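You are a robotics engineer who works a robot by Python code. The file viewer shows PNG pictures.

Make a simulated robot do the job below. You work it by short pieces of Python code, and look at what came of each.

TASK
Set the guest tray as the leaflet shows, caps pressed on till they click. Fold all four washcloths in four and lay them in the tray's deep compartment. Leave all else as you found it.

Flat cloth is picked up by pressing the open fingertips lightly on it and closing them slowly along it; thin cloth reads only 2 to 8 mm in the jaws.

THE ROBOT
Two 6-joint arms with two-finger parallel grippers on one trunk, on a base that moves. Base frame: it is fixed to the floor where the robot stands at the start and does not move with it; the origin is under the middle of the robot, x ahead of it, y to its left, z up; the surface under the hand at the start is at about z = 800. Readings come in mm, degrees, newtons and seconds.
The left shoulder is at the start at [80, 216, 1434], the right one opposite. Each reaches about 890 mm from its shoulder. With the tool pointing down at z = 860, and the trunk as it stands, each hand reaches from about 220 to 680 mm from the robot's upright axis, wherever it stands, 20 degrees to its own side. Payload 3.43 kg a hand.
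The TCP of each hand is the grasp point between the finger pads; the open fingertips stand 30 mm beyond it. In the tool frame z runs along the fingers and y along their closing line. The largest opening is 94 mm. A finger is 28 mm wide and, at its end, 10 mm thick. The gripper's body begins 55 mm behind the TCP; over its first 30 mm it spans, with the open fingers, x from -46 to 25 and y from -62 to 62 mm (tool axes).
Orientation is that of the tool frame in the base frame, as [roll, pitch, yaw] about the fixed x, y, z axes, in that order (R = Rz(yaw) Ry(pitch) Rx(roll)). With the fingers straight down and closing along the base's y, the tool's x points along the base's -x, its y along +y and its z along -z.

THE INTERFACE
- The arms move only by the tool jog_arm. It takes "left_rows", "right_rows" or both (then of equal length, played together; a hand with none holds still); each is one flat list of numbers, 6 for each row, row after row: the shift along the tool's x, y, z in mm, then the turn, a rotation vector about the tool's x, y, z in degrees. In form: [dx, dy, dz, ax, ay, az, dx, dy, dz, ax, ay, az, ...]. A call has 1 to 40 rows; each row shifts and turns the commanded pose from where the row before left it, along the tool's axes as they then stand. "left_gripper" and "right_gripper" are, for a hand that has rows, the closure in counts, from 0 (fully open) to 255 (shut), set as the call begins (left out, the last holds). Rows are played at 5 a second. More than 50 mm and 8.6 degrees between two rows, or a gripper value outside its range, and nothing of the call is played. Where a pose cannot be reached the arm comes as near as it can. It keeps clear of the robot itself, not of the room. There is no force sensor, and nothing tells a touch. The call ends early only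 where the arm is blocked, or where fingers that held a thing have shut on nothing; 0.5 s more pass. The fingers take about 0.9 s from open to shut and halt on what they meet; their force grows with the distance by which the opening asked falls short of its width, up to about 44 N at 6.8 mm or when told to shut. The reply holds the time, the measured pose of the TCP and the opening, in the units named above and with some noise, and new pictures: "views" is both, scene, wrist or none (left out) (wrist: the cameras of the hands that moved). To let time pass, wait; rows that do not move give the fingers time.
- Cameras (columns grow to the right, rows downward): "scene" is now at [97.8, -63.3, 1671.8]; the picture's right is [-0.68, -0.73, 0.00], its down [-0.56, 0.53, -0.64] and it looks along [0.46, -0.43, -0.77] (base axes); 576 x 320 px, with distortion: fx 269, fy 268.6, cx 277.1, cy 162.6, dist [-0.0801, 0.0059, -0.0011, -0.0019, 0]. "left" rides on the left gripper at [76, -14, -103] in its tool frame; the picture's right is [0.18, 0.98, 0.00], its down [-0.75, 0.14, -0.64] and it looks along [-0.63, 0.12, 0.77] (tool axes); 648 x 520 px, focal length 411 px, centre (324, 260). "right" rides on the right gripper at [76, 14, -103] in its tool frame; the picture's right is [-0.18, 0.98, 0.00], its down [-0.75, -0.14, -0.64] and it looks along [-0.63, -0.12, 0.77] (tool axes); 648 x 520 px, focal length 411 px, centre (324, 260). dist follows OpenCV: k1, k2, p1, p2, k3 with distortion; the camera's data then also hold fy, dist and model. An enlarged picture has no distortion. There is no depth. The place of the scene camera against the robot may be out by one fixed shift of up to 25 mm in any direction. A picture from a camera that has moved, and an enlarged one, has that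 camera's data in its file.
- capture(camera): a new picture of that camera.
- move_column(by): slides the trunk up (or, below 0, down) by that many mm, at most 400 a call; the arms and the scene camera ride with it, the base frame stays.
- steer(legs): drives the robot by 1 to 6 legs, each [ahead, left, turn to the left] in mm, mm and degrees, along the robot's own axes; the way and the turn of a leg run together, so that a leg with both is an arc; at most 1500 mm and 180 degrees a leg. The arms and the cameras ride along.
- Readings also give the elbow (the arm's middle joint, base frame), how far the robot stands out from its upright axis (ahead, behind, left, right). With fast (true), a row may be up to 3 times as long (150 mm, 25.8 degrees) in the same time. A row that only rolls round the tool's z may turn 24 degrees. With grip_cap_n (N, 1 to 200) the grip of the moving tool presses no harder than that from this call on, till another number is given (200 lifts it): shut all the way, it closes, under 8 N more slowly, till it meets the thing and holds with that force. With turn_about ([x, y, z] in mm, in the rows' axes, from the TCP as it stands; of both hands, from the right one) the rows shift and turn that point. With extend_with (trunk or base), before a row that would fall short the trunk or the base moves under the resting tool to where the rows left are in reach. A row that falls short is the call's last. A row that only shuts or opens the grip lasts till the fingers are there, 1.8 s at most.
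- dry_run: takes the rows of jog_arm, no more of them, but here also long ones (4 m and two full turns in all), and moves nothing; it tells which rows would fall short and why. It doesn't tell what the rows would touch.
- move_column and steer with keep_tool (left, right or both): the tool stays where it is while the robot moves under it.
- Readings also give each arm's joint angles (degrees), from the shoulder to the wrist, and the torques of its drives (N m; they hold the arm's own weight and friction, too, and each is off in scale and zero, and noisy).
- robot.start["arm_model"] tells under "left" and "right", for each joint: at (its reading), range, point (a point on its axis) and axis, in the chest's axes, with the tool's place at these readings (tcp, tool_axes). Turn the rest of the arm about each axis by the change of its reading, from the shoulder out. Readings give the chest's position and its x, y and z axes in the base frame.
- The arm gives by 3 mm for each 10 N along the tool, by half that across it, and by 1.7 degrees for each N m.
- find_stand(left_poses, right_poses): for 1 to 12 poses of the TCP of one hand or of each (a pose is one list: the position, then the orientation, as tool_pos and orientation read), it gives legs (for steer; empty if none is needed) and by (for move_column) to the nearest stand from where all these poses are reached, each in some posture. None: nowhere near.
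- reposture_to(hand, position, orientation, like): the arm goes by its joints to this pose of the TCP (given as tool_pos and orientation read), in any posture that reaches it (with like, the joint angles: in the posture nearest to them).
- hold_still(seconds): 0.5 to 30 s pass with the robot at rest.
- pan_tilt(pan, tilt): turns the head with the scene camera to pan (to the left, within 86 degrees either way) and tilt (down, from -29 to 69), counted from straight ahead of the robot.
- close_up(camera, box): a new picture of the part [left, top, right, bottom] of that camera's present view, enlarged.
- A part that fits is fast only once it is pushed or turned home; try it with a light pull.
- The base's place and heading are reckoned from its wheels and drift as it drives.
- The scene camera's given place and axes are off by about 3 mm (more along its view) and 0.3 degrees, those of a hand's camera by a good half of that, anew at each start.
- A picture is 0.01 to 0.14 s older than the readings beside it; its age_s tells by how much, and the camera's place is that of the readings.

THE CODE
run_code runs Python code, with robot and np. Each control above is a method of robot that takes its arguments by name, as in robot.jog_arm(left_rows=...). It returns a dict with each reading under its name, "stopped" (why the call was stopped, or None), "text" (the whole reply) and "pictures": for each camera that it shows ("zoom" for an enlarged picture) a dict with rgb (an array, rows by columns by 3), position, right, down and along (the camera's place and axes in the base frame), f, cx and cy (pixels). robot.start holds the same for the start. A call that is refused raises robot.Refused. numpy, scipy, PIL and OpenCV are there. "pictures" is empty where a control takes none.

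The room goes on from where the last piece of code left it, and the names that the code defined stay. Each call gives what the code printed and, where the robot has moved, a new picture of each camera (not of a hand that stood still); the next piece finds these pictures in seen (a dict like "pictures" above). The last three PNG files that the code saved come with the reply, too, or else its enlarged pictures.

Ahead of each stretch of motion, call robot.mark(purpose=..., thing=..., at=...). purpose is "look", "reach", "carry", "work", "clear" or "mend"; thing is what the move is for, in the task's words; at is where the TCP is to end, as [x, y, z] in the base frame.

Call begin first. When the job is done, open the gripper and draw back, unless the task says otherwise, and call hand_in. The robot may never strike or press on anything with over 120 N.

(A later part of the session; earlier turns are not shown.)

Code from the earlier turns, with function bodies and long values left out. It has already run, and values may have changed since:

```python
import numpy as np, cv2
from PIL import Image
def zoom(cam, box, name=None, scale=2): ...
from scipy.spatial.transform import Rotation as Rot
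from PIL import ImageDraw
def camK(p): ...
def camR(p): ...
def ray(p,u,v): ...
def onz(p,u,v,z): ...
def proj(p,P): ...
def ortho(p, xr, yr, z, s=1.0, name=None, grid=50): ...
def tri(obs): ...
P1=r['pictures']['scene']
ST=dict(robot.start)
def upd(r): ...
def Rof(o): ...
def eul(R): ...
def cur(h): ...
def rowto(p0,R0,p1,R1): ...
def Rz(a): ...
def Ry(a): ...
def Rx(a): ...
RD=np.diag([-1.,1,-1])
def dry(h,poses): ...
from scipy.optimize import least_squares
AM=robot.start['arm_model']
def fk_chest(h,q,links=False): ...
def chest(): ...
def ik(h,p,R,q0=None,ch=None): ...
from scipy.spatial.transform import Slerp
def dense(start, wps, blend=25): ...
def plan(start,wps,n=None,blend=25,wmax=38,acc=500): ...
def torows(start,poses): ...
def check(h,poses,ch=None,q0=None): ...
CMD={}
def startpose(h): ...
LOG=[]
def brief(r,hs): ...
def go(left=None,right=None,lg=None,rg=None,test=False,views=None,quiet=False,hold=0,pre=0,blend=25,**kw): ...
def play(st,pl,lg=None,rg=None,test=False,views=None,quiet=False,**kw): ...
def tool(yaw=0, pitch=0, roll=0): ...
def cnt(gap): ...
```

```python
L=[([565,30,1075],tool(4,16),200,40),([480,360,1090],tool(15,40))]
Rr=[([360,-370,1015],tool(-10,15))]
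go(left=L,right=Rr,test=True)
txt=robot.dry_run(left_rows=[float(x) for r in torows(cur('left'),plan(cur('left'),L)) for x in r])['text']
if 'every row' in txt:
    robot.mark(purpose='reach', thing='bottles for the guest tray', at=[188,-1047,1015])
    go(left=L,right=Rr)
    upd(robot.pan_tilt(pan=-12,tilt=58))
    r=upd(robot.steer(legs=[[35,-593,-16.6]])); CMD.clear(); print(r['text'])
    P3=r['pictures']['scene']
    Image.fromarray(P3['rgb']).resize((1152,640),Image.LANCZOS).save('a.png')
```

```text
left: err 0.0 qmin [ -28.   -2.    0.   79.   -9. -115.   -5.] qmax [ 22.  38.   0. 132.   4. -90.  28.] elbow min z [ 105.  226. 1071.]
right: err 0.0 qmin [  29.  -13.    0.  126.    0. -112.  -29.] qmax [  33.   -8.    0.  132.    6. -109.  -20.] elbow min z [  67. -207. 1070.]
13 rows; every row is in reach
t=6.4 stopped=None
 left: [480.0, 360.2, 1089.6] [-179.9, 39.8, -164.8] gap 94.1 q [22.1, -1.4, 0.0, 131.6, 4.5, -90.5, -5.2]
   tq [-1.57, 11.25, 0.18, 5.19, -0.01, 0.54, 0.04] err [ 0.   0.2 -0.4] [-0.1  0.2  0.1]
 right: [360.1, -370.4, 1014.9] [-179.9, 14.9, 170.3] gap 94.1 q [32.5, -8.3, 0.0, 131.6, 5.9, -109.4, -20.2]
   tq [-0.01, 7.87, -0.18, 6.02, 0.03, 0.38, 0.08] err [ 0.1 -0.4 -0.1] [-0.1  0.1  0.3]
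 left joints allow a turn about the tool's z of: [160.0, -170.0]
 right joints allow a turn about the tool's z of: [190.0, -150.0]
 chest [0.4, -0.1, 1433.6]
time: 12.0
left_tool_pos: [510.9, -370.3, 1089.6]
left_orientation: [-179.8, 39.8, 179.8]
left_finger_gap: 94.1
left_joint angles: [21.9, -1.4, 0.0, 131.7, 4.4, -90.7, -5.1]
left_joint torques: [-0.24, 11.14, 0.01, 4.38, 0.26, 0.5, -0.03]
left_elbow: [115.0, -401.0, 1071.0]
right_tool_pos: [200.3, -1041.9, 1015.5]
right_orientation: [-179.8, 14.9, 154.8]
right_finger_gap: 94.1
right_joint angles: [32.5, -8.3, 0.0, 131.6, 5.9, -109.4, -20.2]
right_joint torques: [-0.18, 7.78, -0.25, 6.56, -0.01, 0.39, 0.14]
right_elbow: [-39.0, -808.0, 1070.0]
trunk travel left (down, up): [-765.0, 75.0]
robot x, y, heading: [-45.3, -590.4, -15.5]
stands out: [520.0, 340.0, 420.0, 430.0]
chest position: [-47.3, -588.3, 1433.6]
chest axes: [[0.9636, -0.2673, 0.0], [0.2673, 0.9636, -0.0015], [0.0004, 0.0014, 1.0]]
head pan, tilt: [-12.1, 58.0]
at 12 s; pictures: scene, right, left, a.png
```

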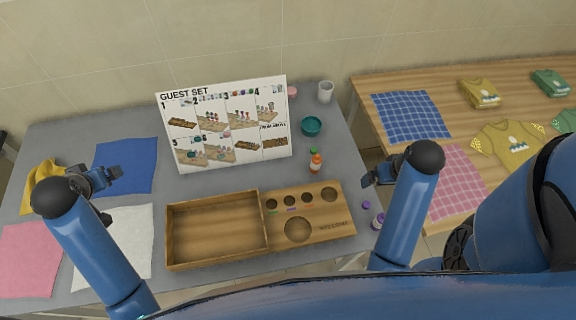

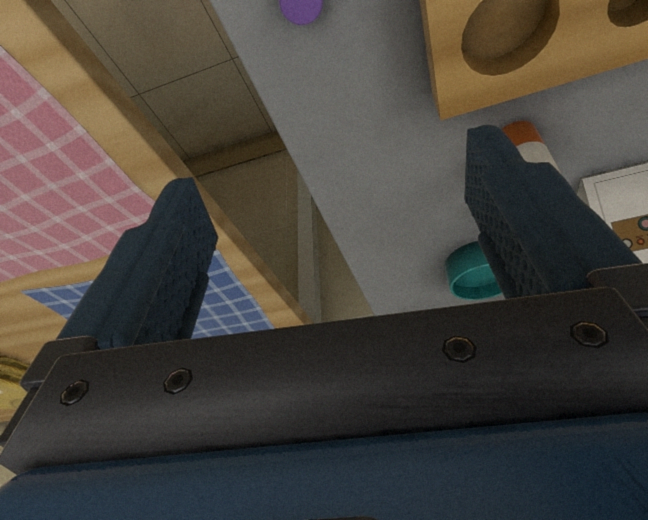

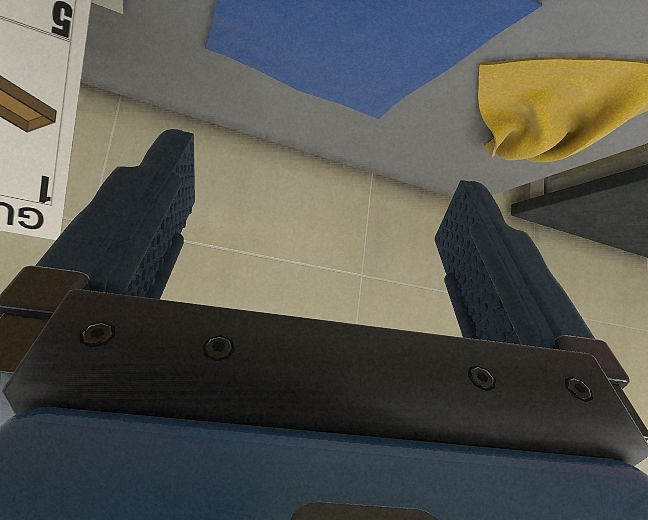

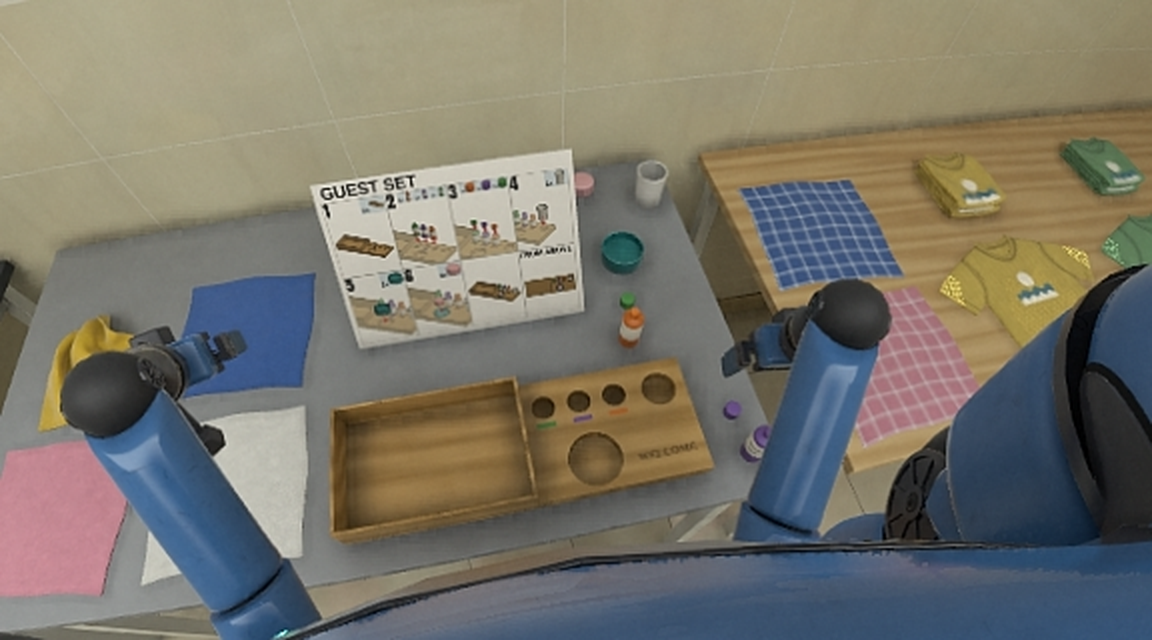

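```python
S1=dict(seen)
za=zoom('scene',[270,65,360,135],'a.png')
zb=zoom('scene',[290,135,400,240],'b.png')
zc=zoom('scene',[150,170,370,280],'c.png')
print(P3['position'])
```

```text
[  54.6 -634.1 1660.6]
at 12 s; pictures: a.png, b.png, c.png
```

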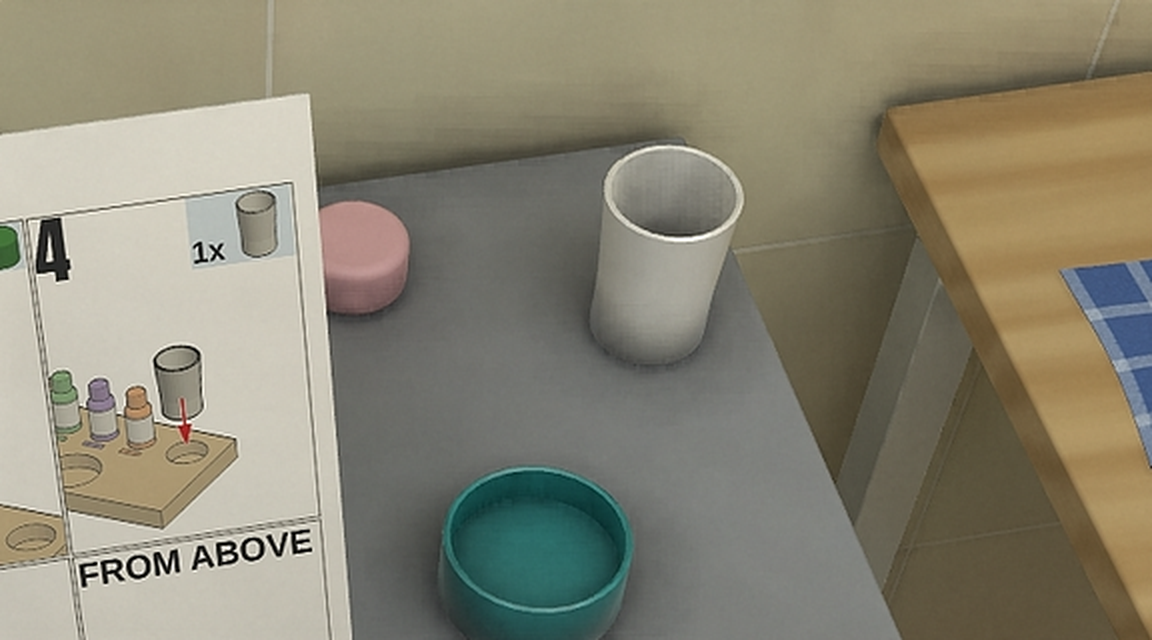

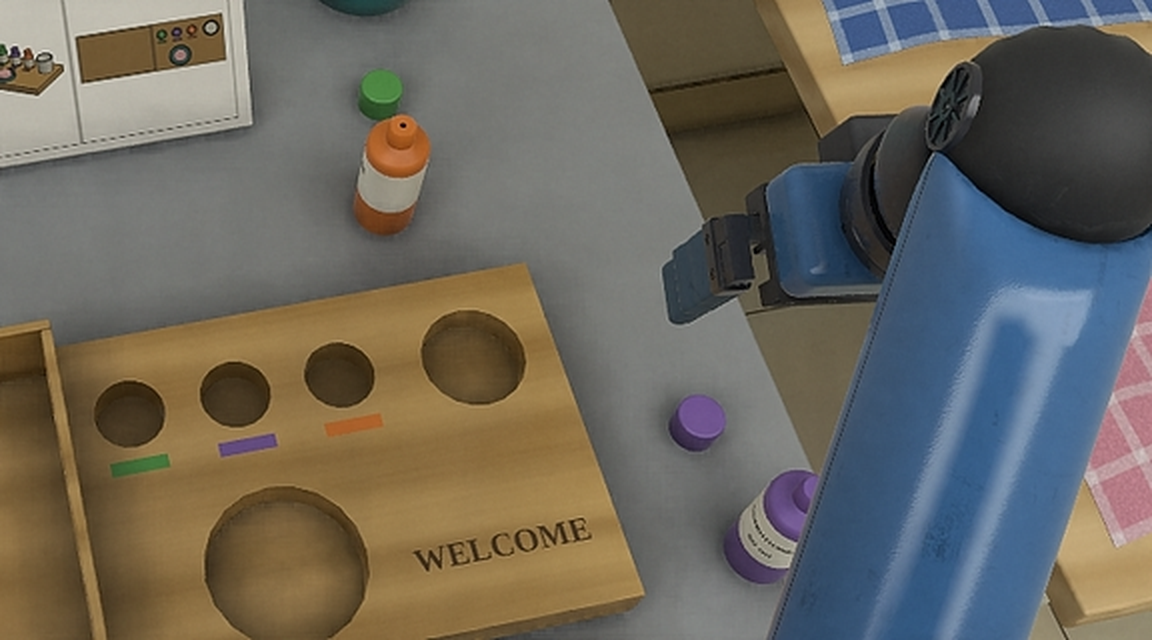

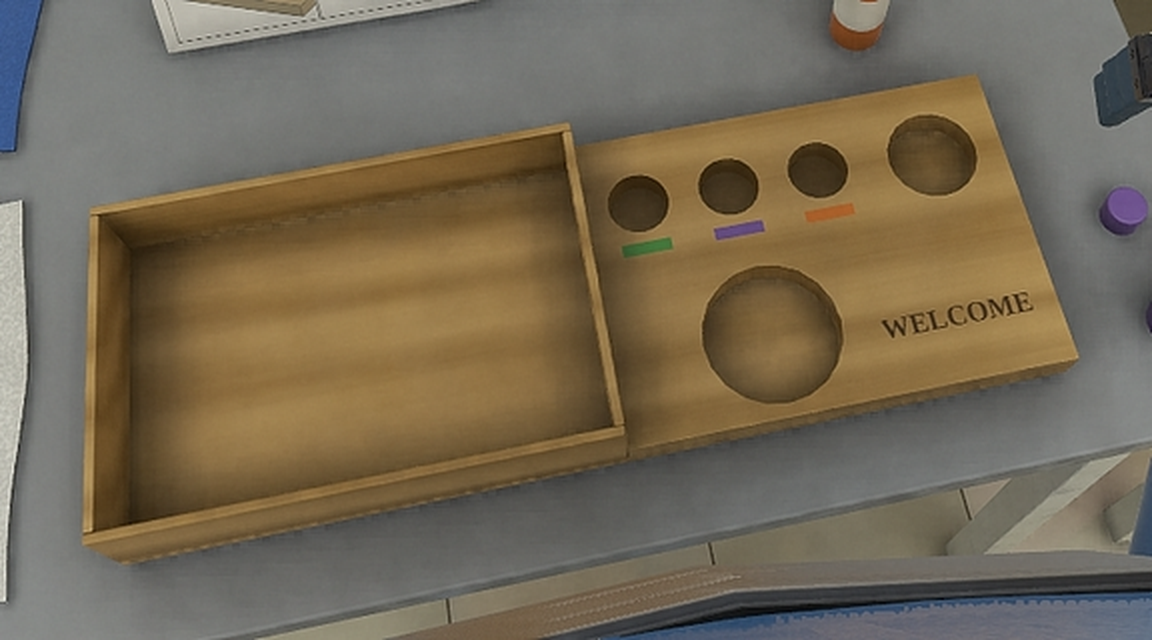

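```python
TH=-16.6
def W(u,v,z): return Rz(TH)@np.array([u,v,z],float)
def U(p): return Rz(-TH)@np.asarray(p,float)
def inU(p):
    q=dict(p); A=Rz(-TH)
    for k in ('position','right','down','along'): q[k]=A@np.array(p[k],float)
    return q
ortho(inU(P3),[250,1250],[-1250,450],800,0.7,'a.png',100)
ortho(inU(P1),[250,1250],[-1250,450],800,0.7,'b.png',100)
ortho(inU(S1['right']),[400,1100],[-1250,-600],800,1.2,'c.png',50)
print(U(P3['position']),U(S1['right']['position']),U(S1['left']['position']))
```

```text
[ 233.47940634 -592.07375961 1660.6       ] [ 391.74285639 -911.88880049 1095.6       ] [ 479.53114032 -257.432662   1119.1       ]
at 12 s; pictures: a.png, b.png, c.png
```

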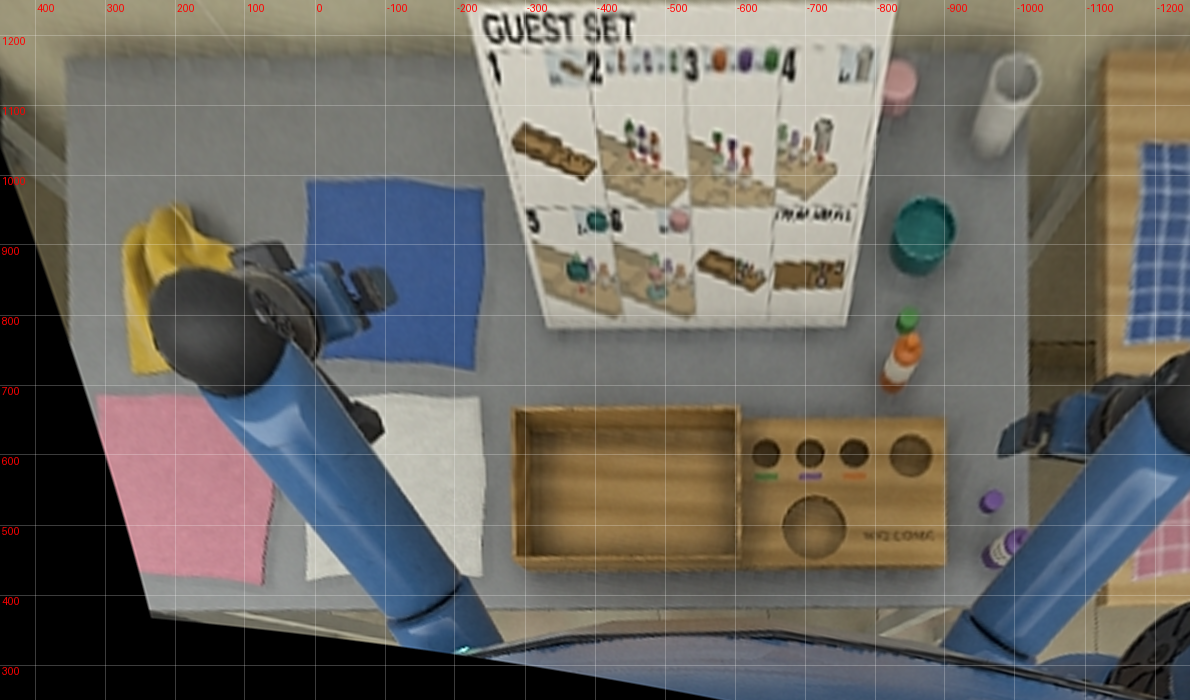

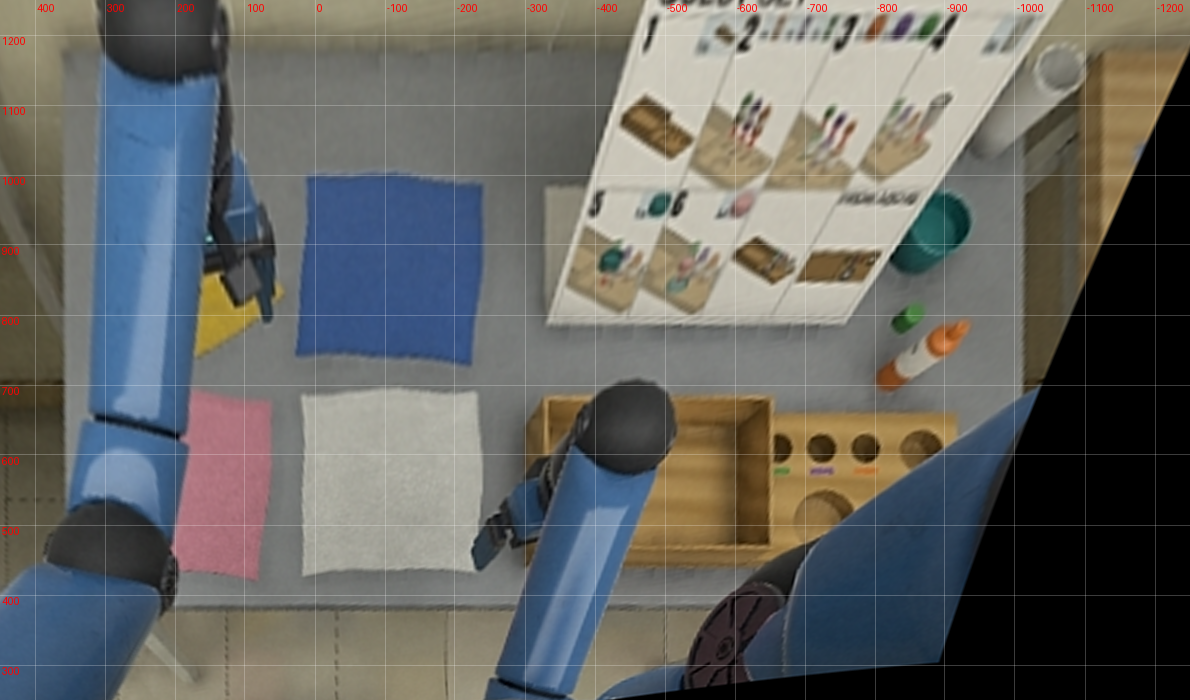

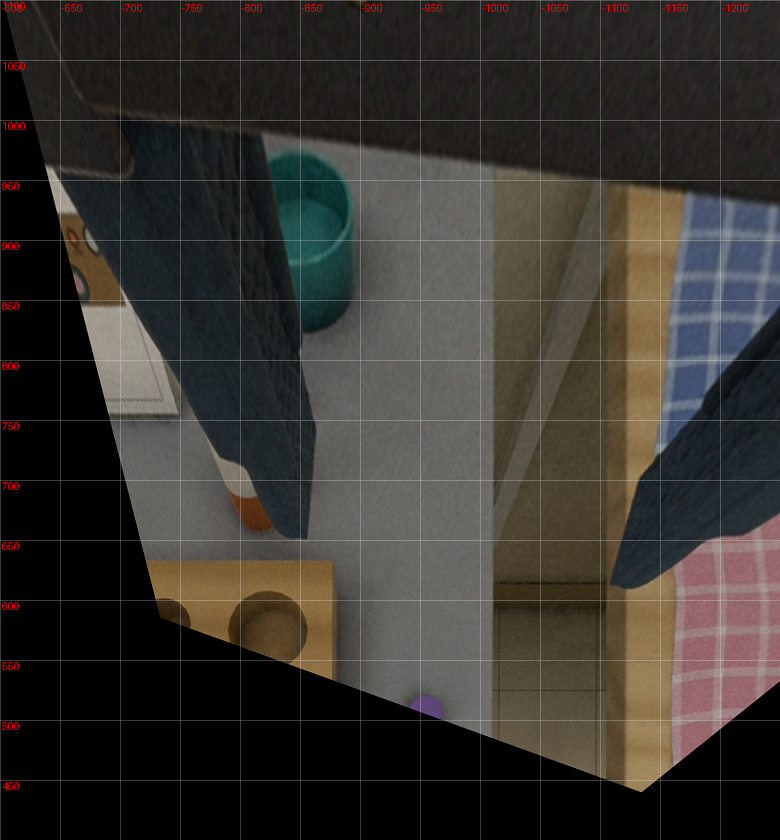

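```python
for nm,a,b in (('TL',(850,178),(311,185)),('TR',(1080,218),(571,150)),('BL',(799,333),(359,348)),('BR',(1008,366),(584,312))):
    X,e=tri([(P1,a[0]/2,a[1]/2),(P3,b[0]/2,b[1]/2)]); print(nm,U(X).round(),e)
ortho(inU(S1['left']),[700,1250],[-800,450],800,0.9,'a.png',50)
z=zoom('left',[0,0,160,130],'b.png')
z=zoom('scene',[340,195,420,275],'c.png')
```

```text
TL [ 932. -334. 1067.] [array([-0. ,  0.4]), array([-0.2, -0.4])]
TR [ 937. -758. 1062.] [array([-0.1,  0.6]), array([-0.2, -0.6])]
BL [ 783. -331.  800.] [array([0. , 0.3]), array([-0.1, -0.3])]
BR [ 786. -758.  797.] [array([0.1, 0.9]), array([-0.3, -0.9])]
at 12 s; pictures: a.png, b.png, c.png
```

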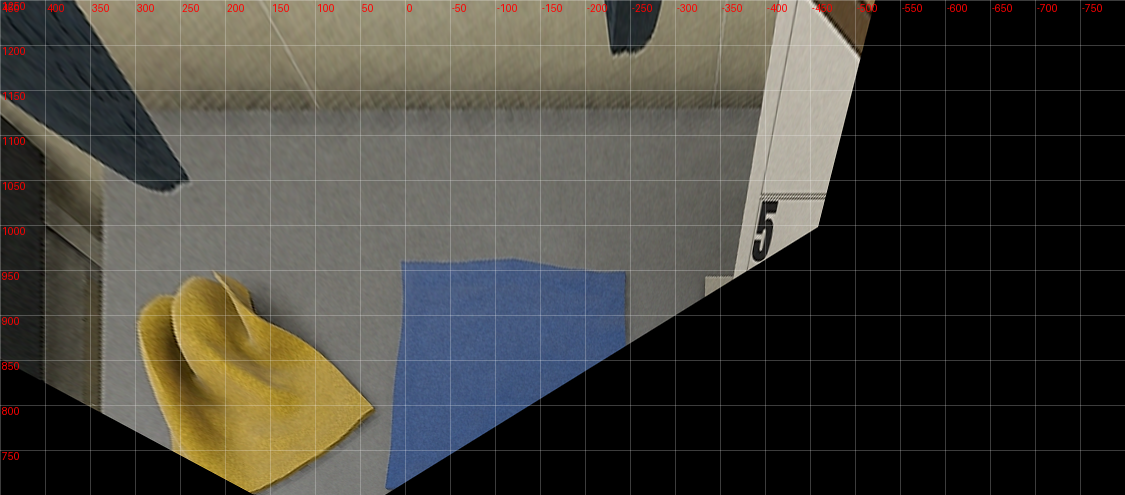

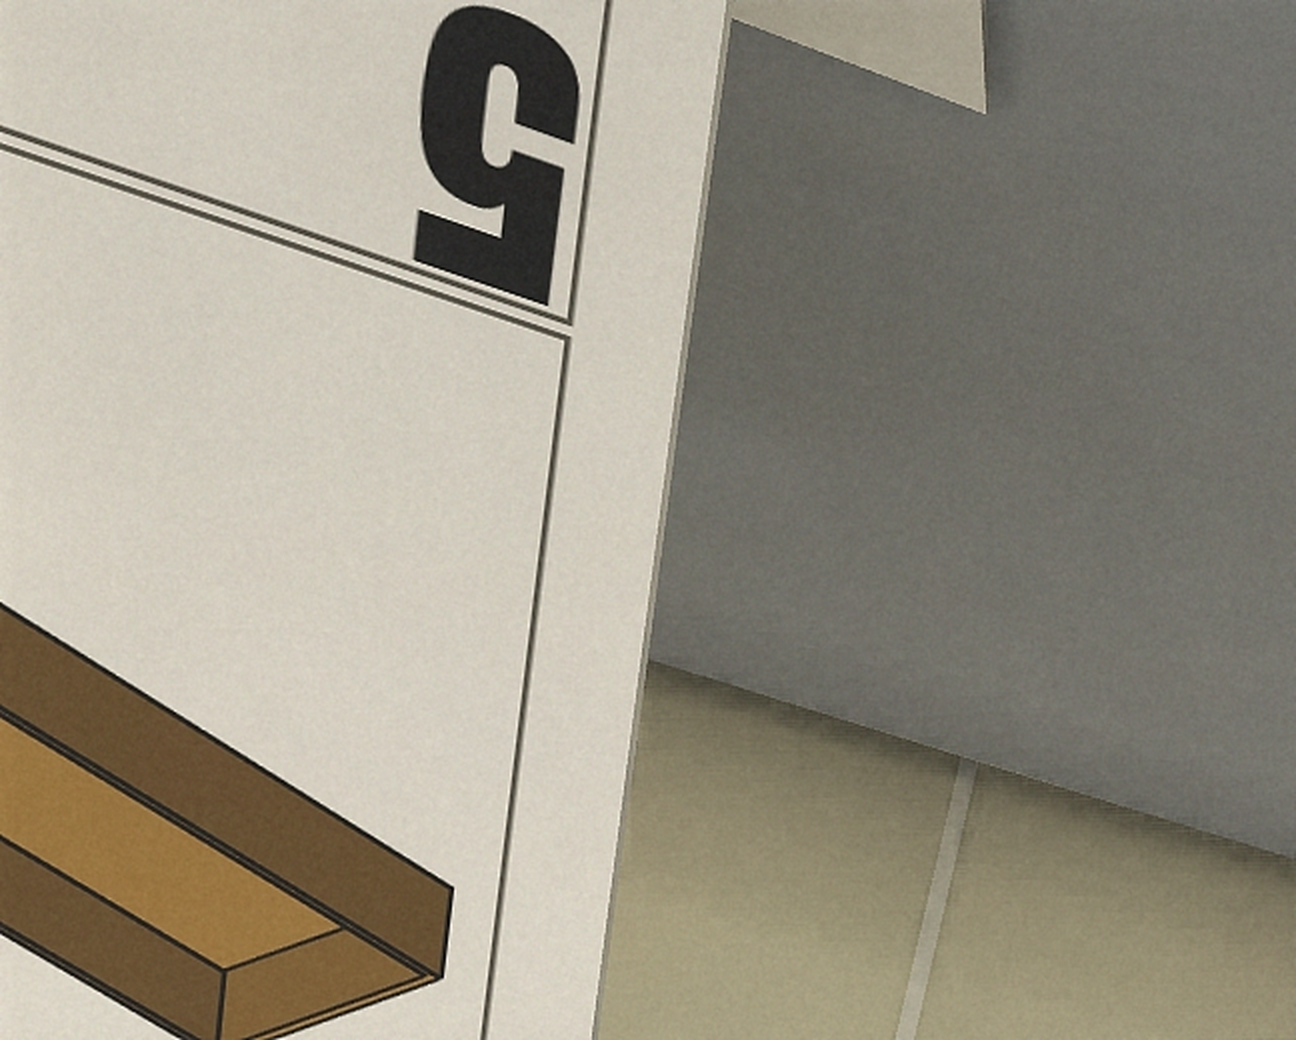

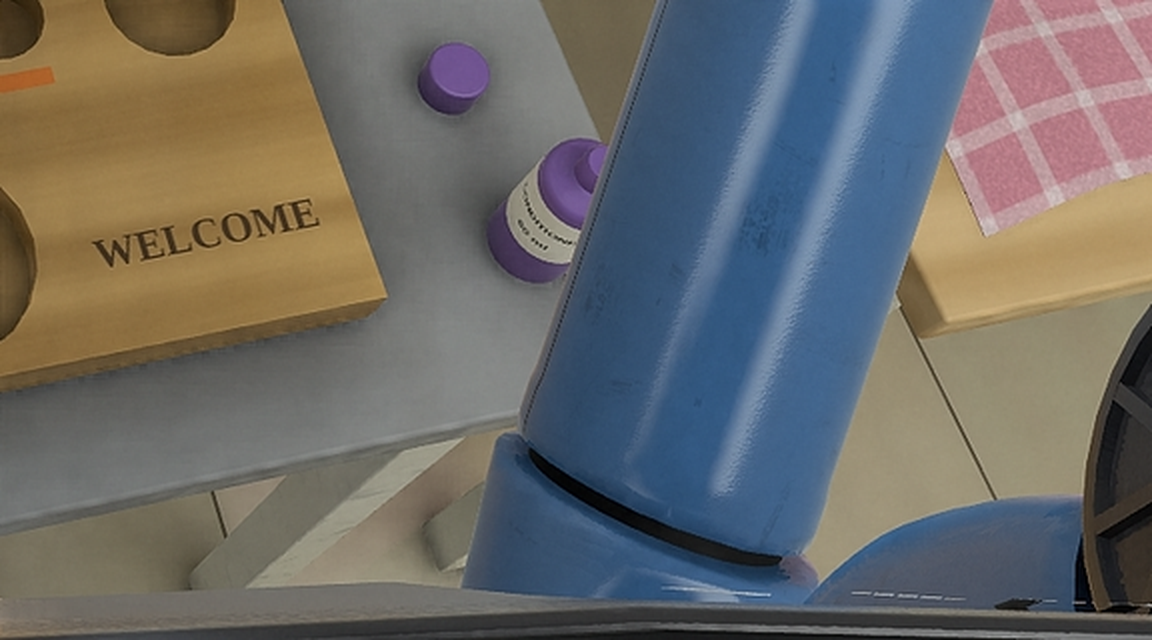

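```python
CAMT={}
for h in ('left','right'):
    p,R=cur(h); c=S1[h]
    CAMT[h]=(R.T@(c['position']-p), camR(c)@R)
    print(h,CAMT[h][0].round(1),CAMT[h][1].round(3))
def camat(h,p,R):
    A=CAMT[h][1]@R.T
    return dict(position=np.asarray(p)+R@CAMT[h][0],right=A[0],down=A[1],along=A[2],f=411.2,cx=324.,cy=260.)
MASK={'right':np.zeros((520,648),np.uint8),'left':np.zeros((520,648),np.uint8)}
cv2.fillPoly(MASK['right'],[np.array([(0,0),(648,0),(648,265),(640,265),(550,163),(525,162),(495,125),(468,128),(465,195),(478,235),(505,298),(190,337),(218,240),(192,178),(170,182),(150,220),(120,235),(60,340),(20,385),(0,400)])],1)
cv2.fillPoly(MASK['left'],[np.array([(0,0),(648,0),(648,380),(590,335),(525,232),(505,225),(480,182),(460,180),(435,235),(460,335),(160,298),(195,200),(193,132),(165,128),(140,165),(115,168),(35,265),(0,290)])],1)
def vis(h,p,R,pts):
    c=camat(h,p,R); uv=proj(c,pts); ok=(uv[:,0]>=0)&(uv[:,0]<647)&(uv[:,1]>=0)&(uv[:,1]<519)
    m=np.zeros(len(pts),bool); m[ok]=MASK[h][uv[ok,1].astype(int),uv[ok,0].astype(int)]>0
    o=U(c['position']); Q=pts@Rz(-TH).T
    n=np.array([265,0,-150.]); a=np.array([755,0,800.])
    t=((a-o)@n)/((Q-o)@n); X=o+t[:,None]*(Q-o)
    blk=(t>0)&(t<1)&(X[:,1]>-755)&(X[:,1]<-330)&(X[:,2]<1067)
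    return m&~blk
G=np.array([W(u,v,815) for u in (980,1030,1080) for v in range(-780,-430,40)])
def T(yaw=0,pitch=0,roll=0): return tool(TH+yaw,pitch,roll)
res=[]
for u in (600,680,760):
  for v in (-900,-960,-1020):
    for z in (1000,1050):
      for yaw in (20,35,50):
        for pit in (25,35,45):
            res.append((vis('right',W(u,v,z),T(yaw,pit),G).mean(),u,v,z,yaw,pit))
res.sort(reverse=True)
for r_ in res[:40:2]:
    q,e=ik('right',W(*r_[1:4]),T(*r_[4:])); print(np.round(r_,2),round(e,1),q.round())
print(U(ST['right_tool_pos']))
```

```text
left [  77.   -14.2 -102.5] [[ 0.183  0.983  0.001]
 [-0.754  0.141 -0.642]
 [-0.631  0.117  0.767]]
right [  77.2   14.  -103.5] [[-0.184  0.983  0.002]
 [-0.753 -0.14  -0.643]
 [-0.632 -0.12   0.766]]
[   1.  760. -960. 1000.   50.   45.] 0.0 [ 32.  31.   0.  66.  44. -89. -79.]
[ 1.00e+00  7.60e+02 -1.02e+03  1.00e+03  5.00e+01  4.50e+01] 0.0 [ 37.  38.   0.  53.  45. -89. -86.]
[ 9.60e-01  7.60e+02 -9.60e+02  1.05e+03  5.00e+01  4.50e+01] 0.0 [ 32.  32.   0.  74.  45. -95. -73.]
[ 9.6e-01  7.6e+02 -9.6e+02  1.0e+03  5.0e+01  2.5e+01] 0.0 [ 26.  34.   0.  69.  24. -95. -71.]
[ 9.60e-01  7.60e+02 -1.02e+03  1.05e+03  5.00e+01  2.50e+01] 0.0 [  32.   40.    0.   66.   25. -101.  -75.]
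[ 9.60e-01  7.60e+02 -1.02e+03  1.00e+03  5.00e+01  3.50e+01] 0.0 [ 35.  39.   0.  57.  35. -91. -82.]
[ 9.30e-01  7.60e+02 -9.60e+02  1.05e+03  5.00e+01  3.50e+01] 0.0 [ 30.  33.   0.  75.  35. -99. -70.]
[ 9.30e-01  6.80e+02 -1.02e+03  1.00e+03  5.00e+01  3.50e+01] 0.0 [  40.   26.    0.   78.   36. -101.  -81.]
[ 8.9e-01  7.6e+02 -9.0e+02  1.0e+03  5.0e+01  4.5e+01] 0.0 [ 27.  26.   0.  75.  43. -87. -72.]
[ 8.90e-01  7.60e+02 -9.60e+02  1.05e+03  3.50e+01  4.50e+01] 0.0 [ 31.  26.   0.  84.  40. -87. -59.]
[ 8.90e-01  6.80e+02 -1.02e+03  1.05e+03  5.00e+01  4.50e+01] 0.0 [  43.   27.    0.   82.   47. -104.  -78.]
[ 8.90e-01  6.80e+02 -1.02e+03  1.05e+03  5.00e+01  2.50e+01] 0.0 [  36.   29.    0.   86.   27. -111.  -75.]
[ 8.5e-01  7.6e+02 -9.0e+02  1.0e+03  5.0e+01  2.5e+01] 0.0 [ 20.  30.   0.  76.  23. -95. -65.]
[ 8.50e-01  7.60e+02 -1.02e+03  1.05e+03  2.00e+01  4.50e+01] 0.0 [ 35.  26.   0.  84.  35. -81. -50.]
[ 8.5e-01  6.8e+02 -9.6e+02  1.0e+03  5.0e+01  3.5e+01] 0.0 [  34.   20.    0.   87.   35. -100.  -74.]
[ 8.10e-01  7.60e+02 -1.02e+03  1.00e+03  2.00e+01  4.50e+01] 0.0 [ 35.  24.   0.  77.  36. -74. -55.]
[ 8.10e-01  6.00e+02 -1.02e+03  1.00e+03  5.00e+01  4.50e+01] 0.0 [  50.   16.    0.   89.   47. -107.  -85.]
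[ 7.80e-01  7.60e+02 -9.00e+02  1.05e+03  5.00e+01  2.50e+01] 0.0 [  20.   32.    0.   82.   24. -103.  -62.]
[ 7.8e-01  7.6e+02 -9.0e+02  1.0e+03  3.5e+01  3.5e+01] 0.0 [ 22.  23.   0.  83.  29. -86. -53.]
[ 7.80e-01  7.60e+02 -9.60e+02  1.05e+03  2.00e+01  4.50e+01] 0.0 [ 29.  21.   0.  92.  32. -80. -44.]
[ 489.61072166 -941.25291034 1015.5       ]
at 12 s; pictures: none, as the robot has not moved
```

```python
tg=W(710,-950,1005)
print(vis('right',tg,T(52,32),G).mean())
robot.mark(purpose='look', thing='green bottle and orange cap behind the leaflet', at=[float(x) for x in tg])
go(right=[(tg,T(52,32))],test=True)
r=go(right=[(tg,T(52,32))])
```

```text
0.8888888888888888
right: err 0.0 qmin [  30.   -7.    0.   82.    7. -109.  -73.] qmax [  32.   25.    0.  130.   32. -100.  -22.] elbow min z [ -25. -821. 1070.]
11 rows; every row is in reach
t=14.6 stopped=None
 right: [408.5, -1114.8, 1004.8] [180.0, 32.3, -144.6] gap 94.1 q [30.4, 24.7, 0.0, 82.5, 32.5, -99.9, -73.5]
   tq [0.21, 22.54, -0.21, 6.77, 0.42, 0.31, 0.14] err [-0.5 -1.6 -0.2] [ 0.2 -0.2  0. ]
 right joints allow a turn about the tool's z of: [240.0, -90.0]
 chest [-47.5, -590.5, 1433.6]
at 15 s; pictures: scene, right
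```

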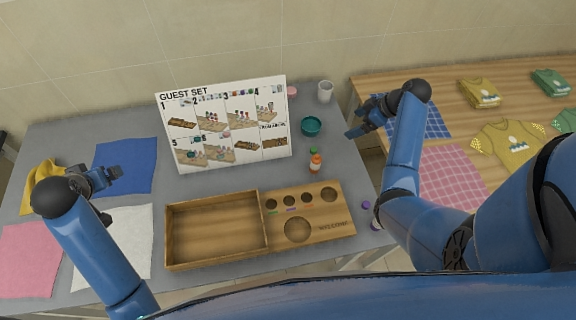

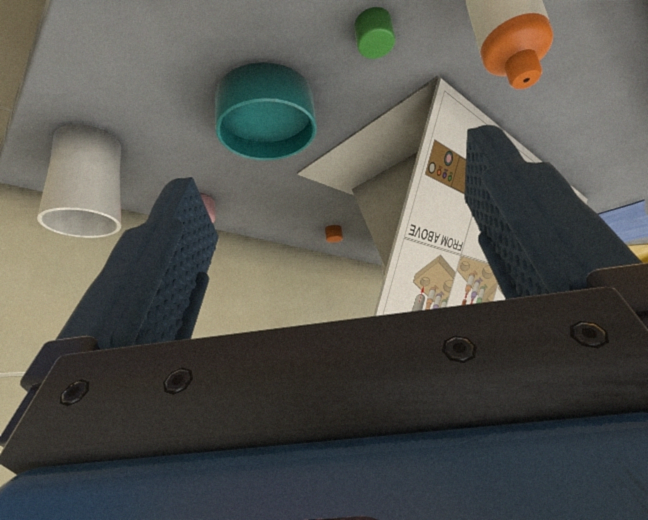

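```python
S2=dict(seen)
def zup(cam,box,name,scale=1.5):
    z=robot.close_up(camera=cam,box=box)['pictures']['zoom']
    im=Image.fromarray(z['rgb']).rotate(180); im.resize((int(im.width*scale),int(im.height*scale)),Image.LANCZOS).save(name); return z
z21=zup('right',[170,130,420,330],'a.png')
ortho(inU(S2['right']),[600,1200],[-1100,-200],800,1.2,'b.png',50)
print(U(onz(S2['right'],333,228,800)),U(S2['right']['position']))
for px in ((299,174),(352,192),(440,78)): print(U(onz(S2['right'],*px,802)))
zoom('scene',[340,180,420,255],'c.png');
```

```text
[1043.19394466 -594.12275115  800.        ] [  624.30744751 -1036.75176922  1051.5       ]
[ 941.7283667 -748.8184862  802.       ]
[ 938.52785672 -660.82968583  802.        ]
[ 750.28051188 -748.82414358  802.        ]
at 15 s; pictures: a.png, b.png, c.png
```

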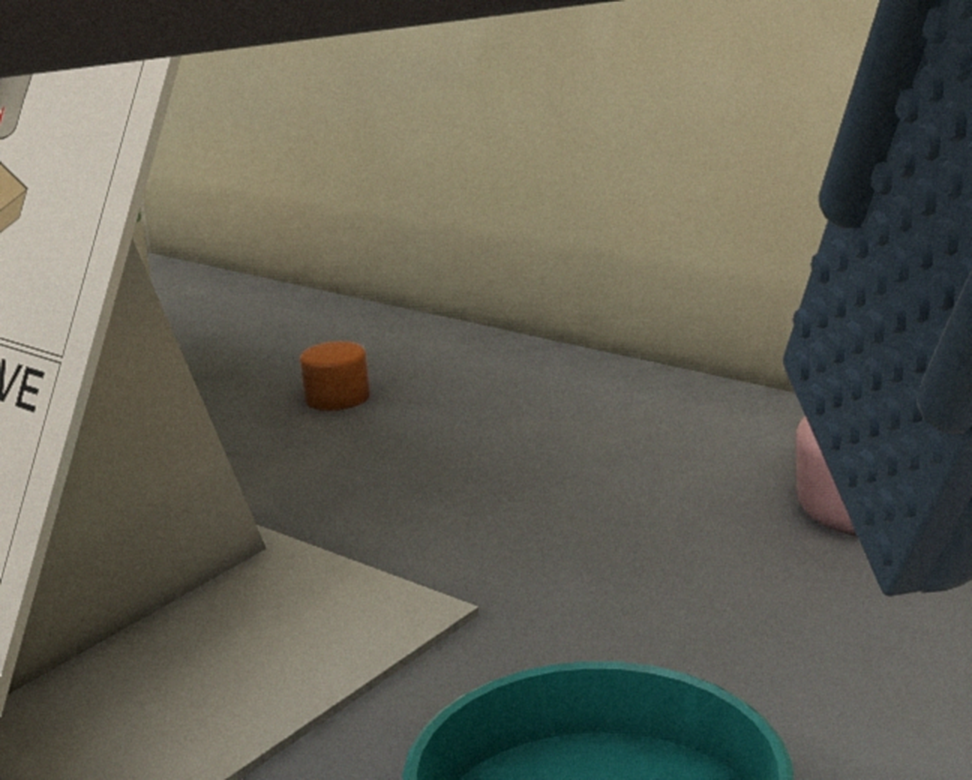

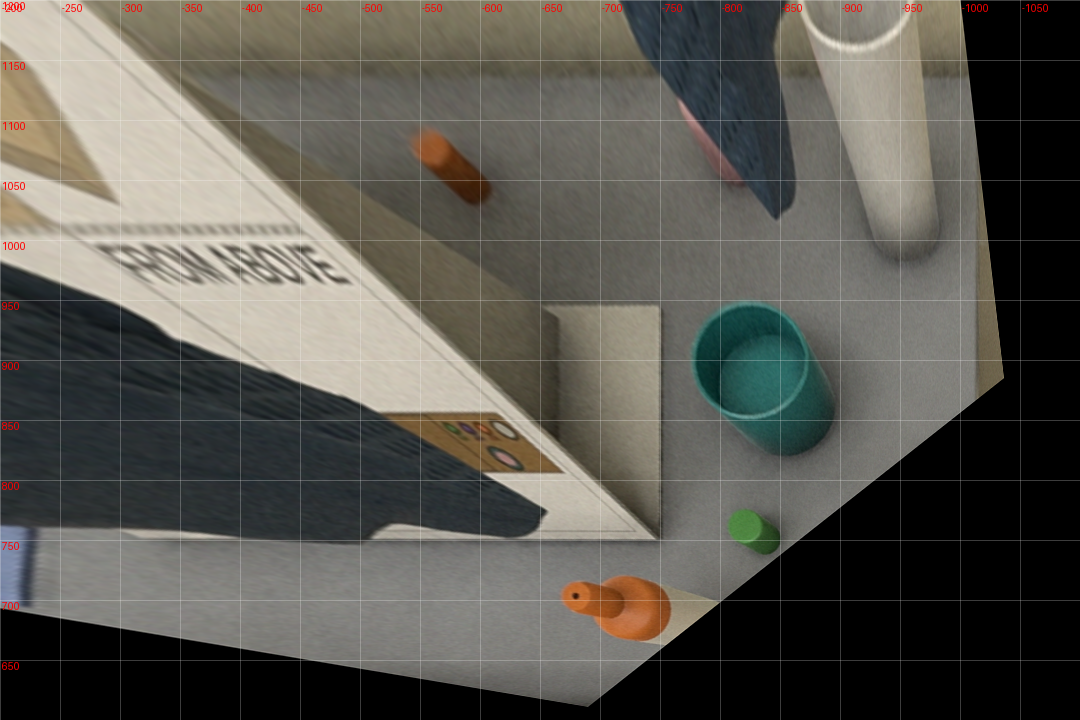

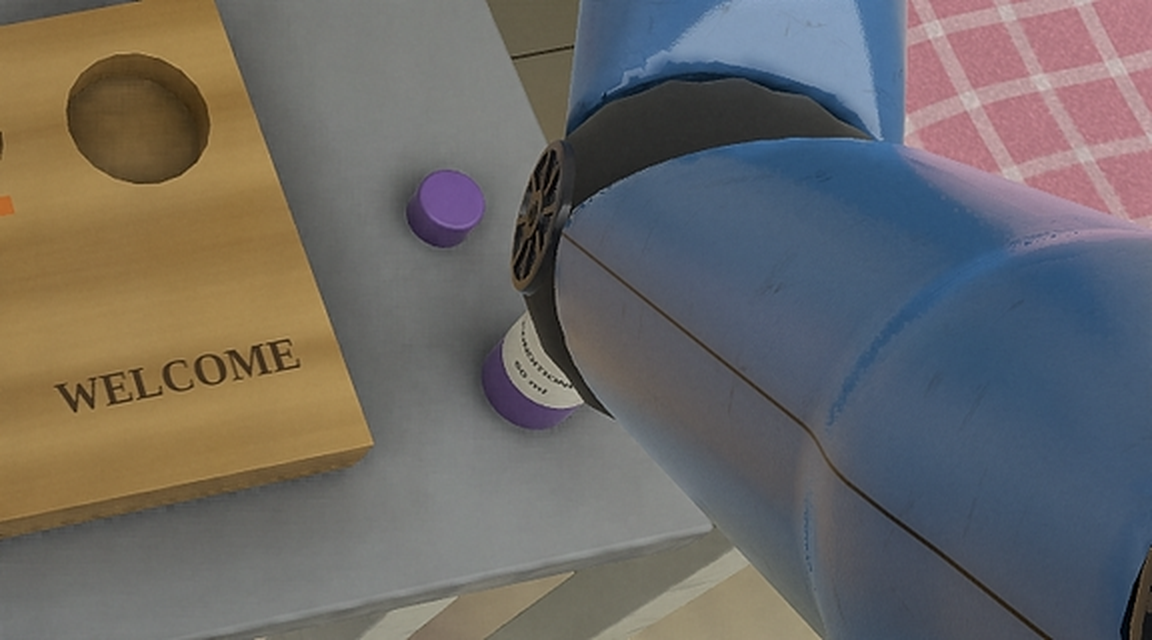

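```python
z22=zup('right',[330,230,438,316],'a.png')
for zz in (830,850,870,890): print(zz,U(onz(S2['right'],384,275,zz)).round(),U(onz(S2['right'],382,267,zz)).round())
```

```text
830 [1119. -378.  830.] [1084. -427.  830.]
850 [1075. -438.  850.] [1043. -482.  850.]
870 [1030. -497.  870.] [1001. -537.  870.]
890 [ 985. -557.  890.] [ 960. -592.  890.]
at 15 s; pictures: a.png
```

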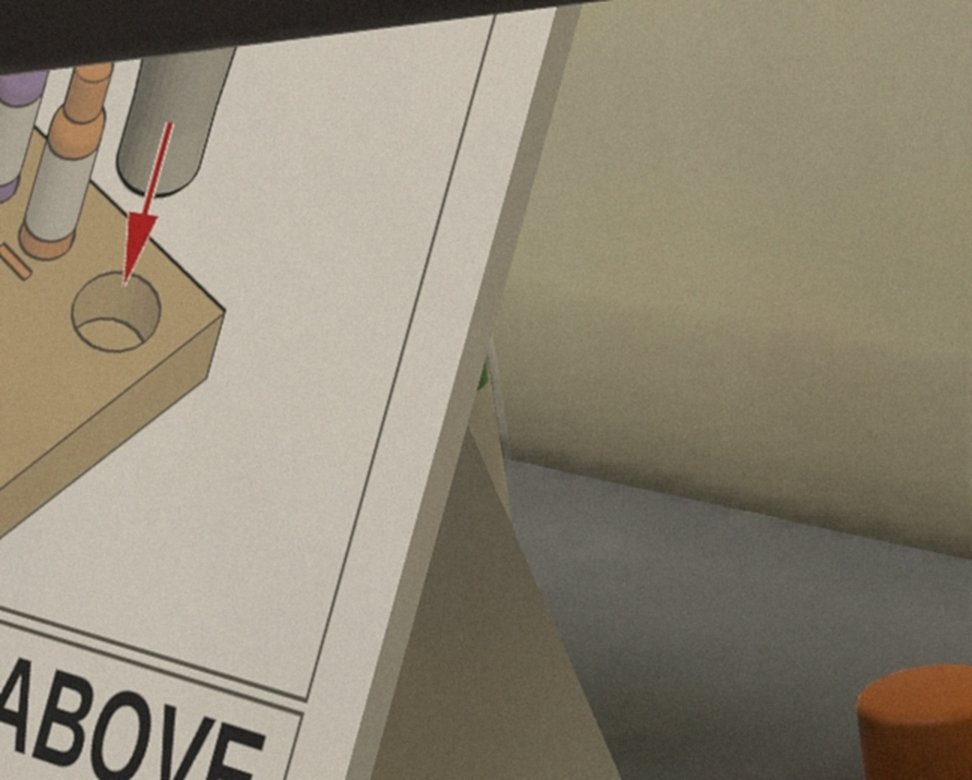

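```python
import time
def Bf(x,y,z):
    bx,by,hd=ST['robot x, y, heading']; return Rz(hd)@np.array([x,y,z],float)+[bx,by,0]
def fs(x,y,z,yaw=0,h='right'):
    hd=ST['robot x, y, heading'][2]
    r=robot.find_stand(**{h+'_poses':[[float(a) for a in list(Bf(x,y,z))+list(eul(tool(hd+yaw,0)))]]})
    return r['legs'],r['by']
t=time.time()
for x in (200,250,300,350,400): print(x,-100,fs(x,-100,120,90))
for y in (-250,-300,-350,-400): print(100,y,fs(100,y,120,0))
print(time.time()-t)
```

```text
200 -100 ([[-75.0, 150.0, 0.0]], -600.0)
250 -100 ([[-75.0, 75.0, 0.0]], -700.0)
300 -100 ([[-75.0, 0.0, 0.0]], -700.0)
350 -100 ([[0.0, 75.0, 0.0]], -700.0)
400 -100 ([], -700.0)
100 -250 ([[75.0, 150.0, 0.0]], -600.0)
100 -300 ([[75.0, 75.0, 0.0]], -600.0)
100 -350 ([[75.0, 75.0, 0.0]], -600.0)
100 -400 ([[75.0, 0.0, 0.0]], -600.0)
1.0626473426818848
at 15 s; pictures: scene
```

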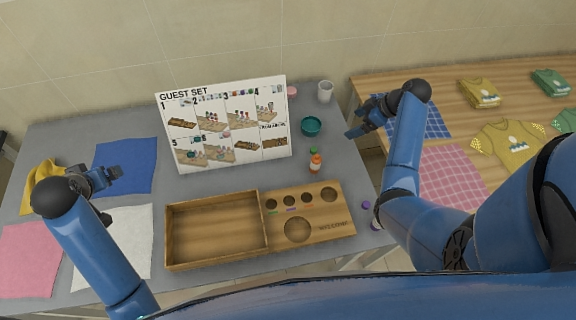

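```python
for z in (100,250):
  for ang in (0,-15,-30,-45,-60,-75,-90):
    out=[]
    for rad in range(240,500,20):
        x,y=rad*np.cos(np.radians(ang)),rad*np.sin(np.radians(ang))
        l,b=fs(x,y,z,ang+180)
        out.append('.' if l==[] else 'x')
    print(z,ang,''.join(out))
```

```text
100 0 xxxxxxxxxxxxx
100 -15 xxxxxx....xxx
100 -30 xxxxxx.......
100 -45 xxxxxx.......
100 -60 xxxxxxxxxxxxx
100 -75 xxxxxx...xxxx
100 -90 xxxxxx..xxxx.
250 0 xxxx.........
250 -15 xxxx.........
250 -30 xxxx.........
250 -45 xxxx.........
250 -60 xxxxxxxxxxxx.
250 -75 xxxx......xxx
250 -90 xxxx.....xxx.
at 15 s; pictures: scene
```

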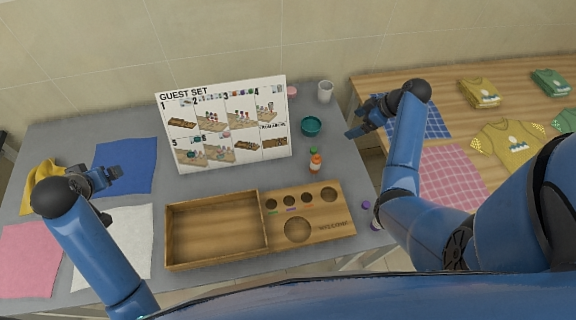

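```python
for z in (450,700,850):
  for ang in (0,-15,-30,-45,-60,-75,-90,-110):
    out=[]; bys=set()
    for rad in range(80,330,10):
        x,y=rad*np.cos(np.radians(ang)),rad*np.sin(np.radians(ang))
        l,b=fs(x,y,z,ang+180)
        out.append('.' if l==[] else 'x')
        if l==[]: bys.add(b)
    s=''.join(out); print(z,ang,s,80+10*s.find('.'),bys)
```

```text
450 0 xxxxxxxxxxxx............. 200 {-400.0, -300.0}
450 -15 xxxxxxxxxx............... 180 {-300.0}
450 -30 xxxxxxxxx................ 170 {-300.0}
450 -45 xxxxxxxxxxx.............. 190 {-300.0}
450 -60 xxxxxxxxxxx........xxxxxx 190 {-300.0}
450 -75 xxxxxxxxxxxxxx........... 220 {-300.0}
450 -90 xxxxxxxxxxxx............. 200 {-300.0}
450 -110 xxxxxxxxxxxx............. 200 {-300.0}
700 0 xxxxxxxxxxxx............. 200 {-100.0}
700 -15 xxxxxxxxxx............... 180 {-100.0}
700 -30 xxxxxxxxx................ 170 {0.0, -100.0}
700 -45 xxxxxxxxxxx.............. 190 {0.0}
700 -60 xxxxxxxxxxx........xxxxxx 190 {0.0}
700 -75 xxxxxxxxxxxxxx........... 220 {0.0}
700 -90 xxxxxxxxxxxx............. 200 {0.0}
700 -110 xxxxxxxxxxxx.......xxxxxx 200 {0.0}
850 0 xxxxxxxxxxx.............. 190 {0.0, -100.0}
850 -15 xxxxxxxxxx............... 180 {0.0}
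850 -30 xxxxxxxxx................ 170 {0.0}
850 -45 xxxxxxxxxxx.............. 190 {0.0}
850 -60 xxxxxxxxxxx........xxxxxx 190 {0.0}
850 -75 xxxxxxxxxxxxxx........xxx 220 {0.0}
850 -90 xxxxxxxxxxxxxxxxxxxxxxxxx 70 set()
850 -110 xxxxxxxxxxxxxxxxxxxxxxxxx 70 set()
at 15 s; pictures: scene
```

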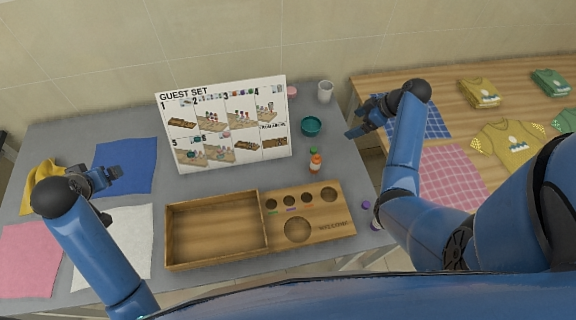

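```python
def cz(cam,box): return robot.close_up(camera=cam,box=[int(b) for b in box])['pictures']['zoom']
def show(z,name,scale=1.5,pts=None,lines=None,crop=None):
    im=Image.fromarray(z['rgb']); im=im.resize((int(im.width*scale),int(im.height*scale)),Image.BICUBIC); D=ImageDraw.Draw(im)
    for L in (lines or []):
        uv=(proj(z,np.array(L))+.5)*scale-.5
        for a in uv: D.ellipse([a[0]-1,a[1]-1,a[0]+1,a[1]+1],fill=(255,0,0))
    for a in (pts if pts is not None else []):
        a=(np.array(a)+.5)*scale-.5; D.ellipse([a[0]-1.5,a[1]-1.5,a[0]+1.5,a[1]+1.5],fill=(0,255,0))
    if crop: im=im.crop([int(c*scale) for c in crop])
    im.save(name)
Z={}
Z['r2_ob']=cz('right',[420,0,570,120]); Z['r2_gc']=cz('right',[320,0,430,88]); Z['r2_dish']=cz('right',[190,50,340,170]); Z['r2_tum']=cz('right',[0,110,170,246]); Z['r2_oc']=cz('right',[280,190,388,276])
Z['s2_ob']=cz('scene',[270,130,366,183]); Z['s2_wells']=cz('scene',[255,172,351,225]); Z['s2_dish']=cz('scene',[265,98,361,151]); Z['s2_tum']=cz('scene',[265,66,361,119]); Z['s2_w2']=cz('scene',[260,200,356,253]); Z['s2_pc']=cz('scene',[315,182,411,235])
show(Z['r2_ob'],'a.png',1.5); show(Z['s2_ob'],'b.png',2); show(Z['s2_wells'],'c.png',2)
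print(Z['r2_ob']['rgb'].shape,Z['r2_ob']['f'],Z['r2_ob']['cx'],Z['r2_ob']['cy'], Z['r2_ob']['position'],Z['r2_gc']['position'])
```

```text
(520, 648, 3) 1776.3 -414.7 1123.2 [  302.1 -1171.9  1051.5] [  302.1 -1171.9  1051.5]
at 15 s; pictures: a.png, b.png, c.png
```

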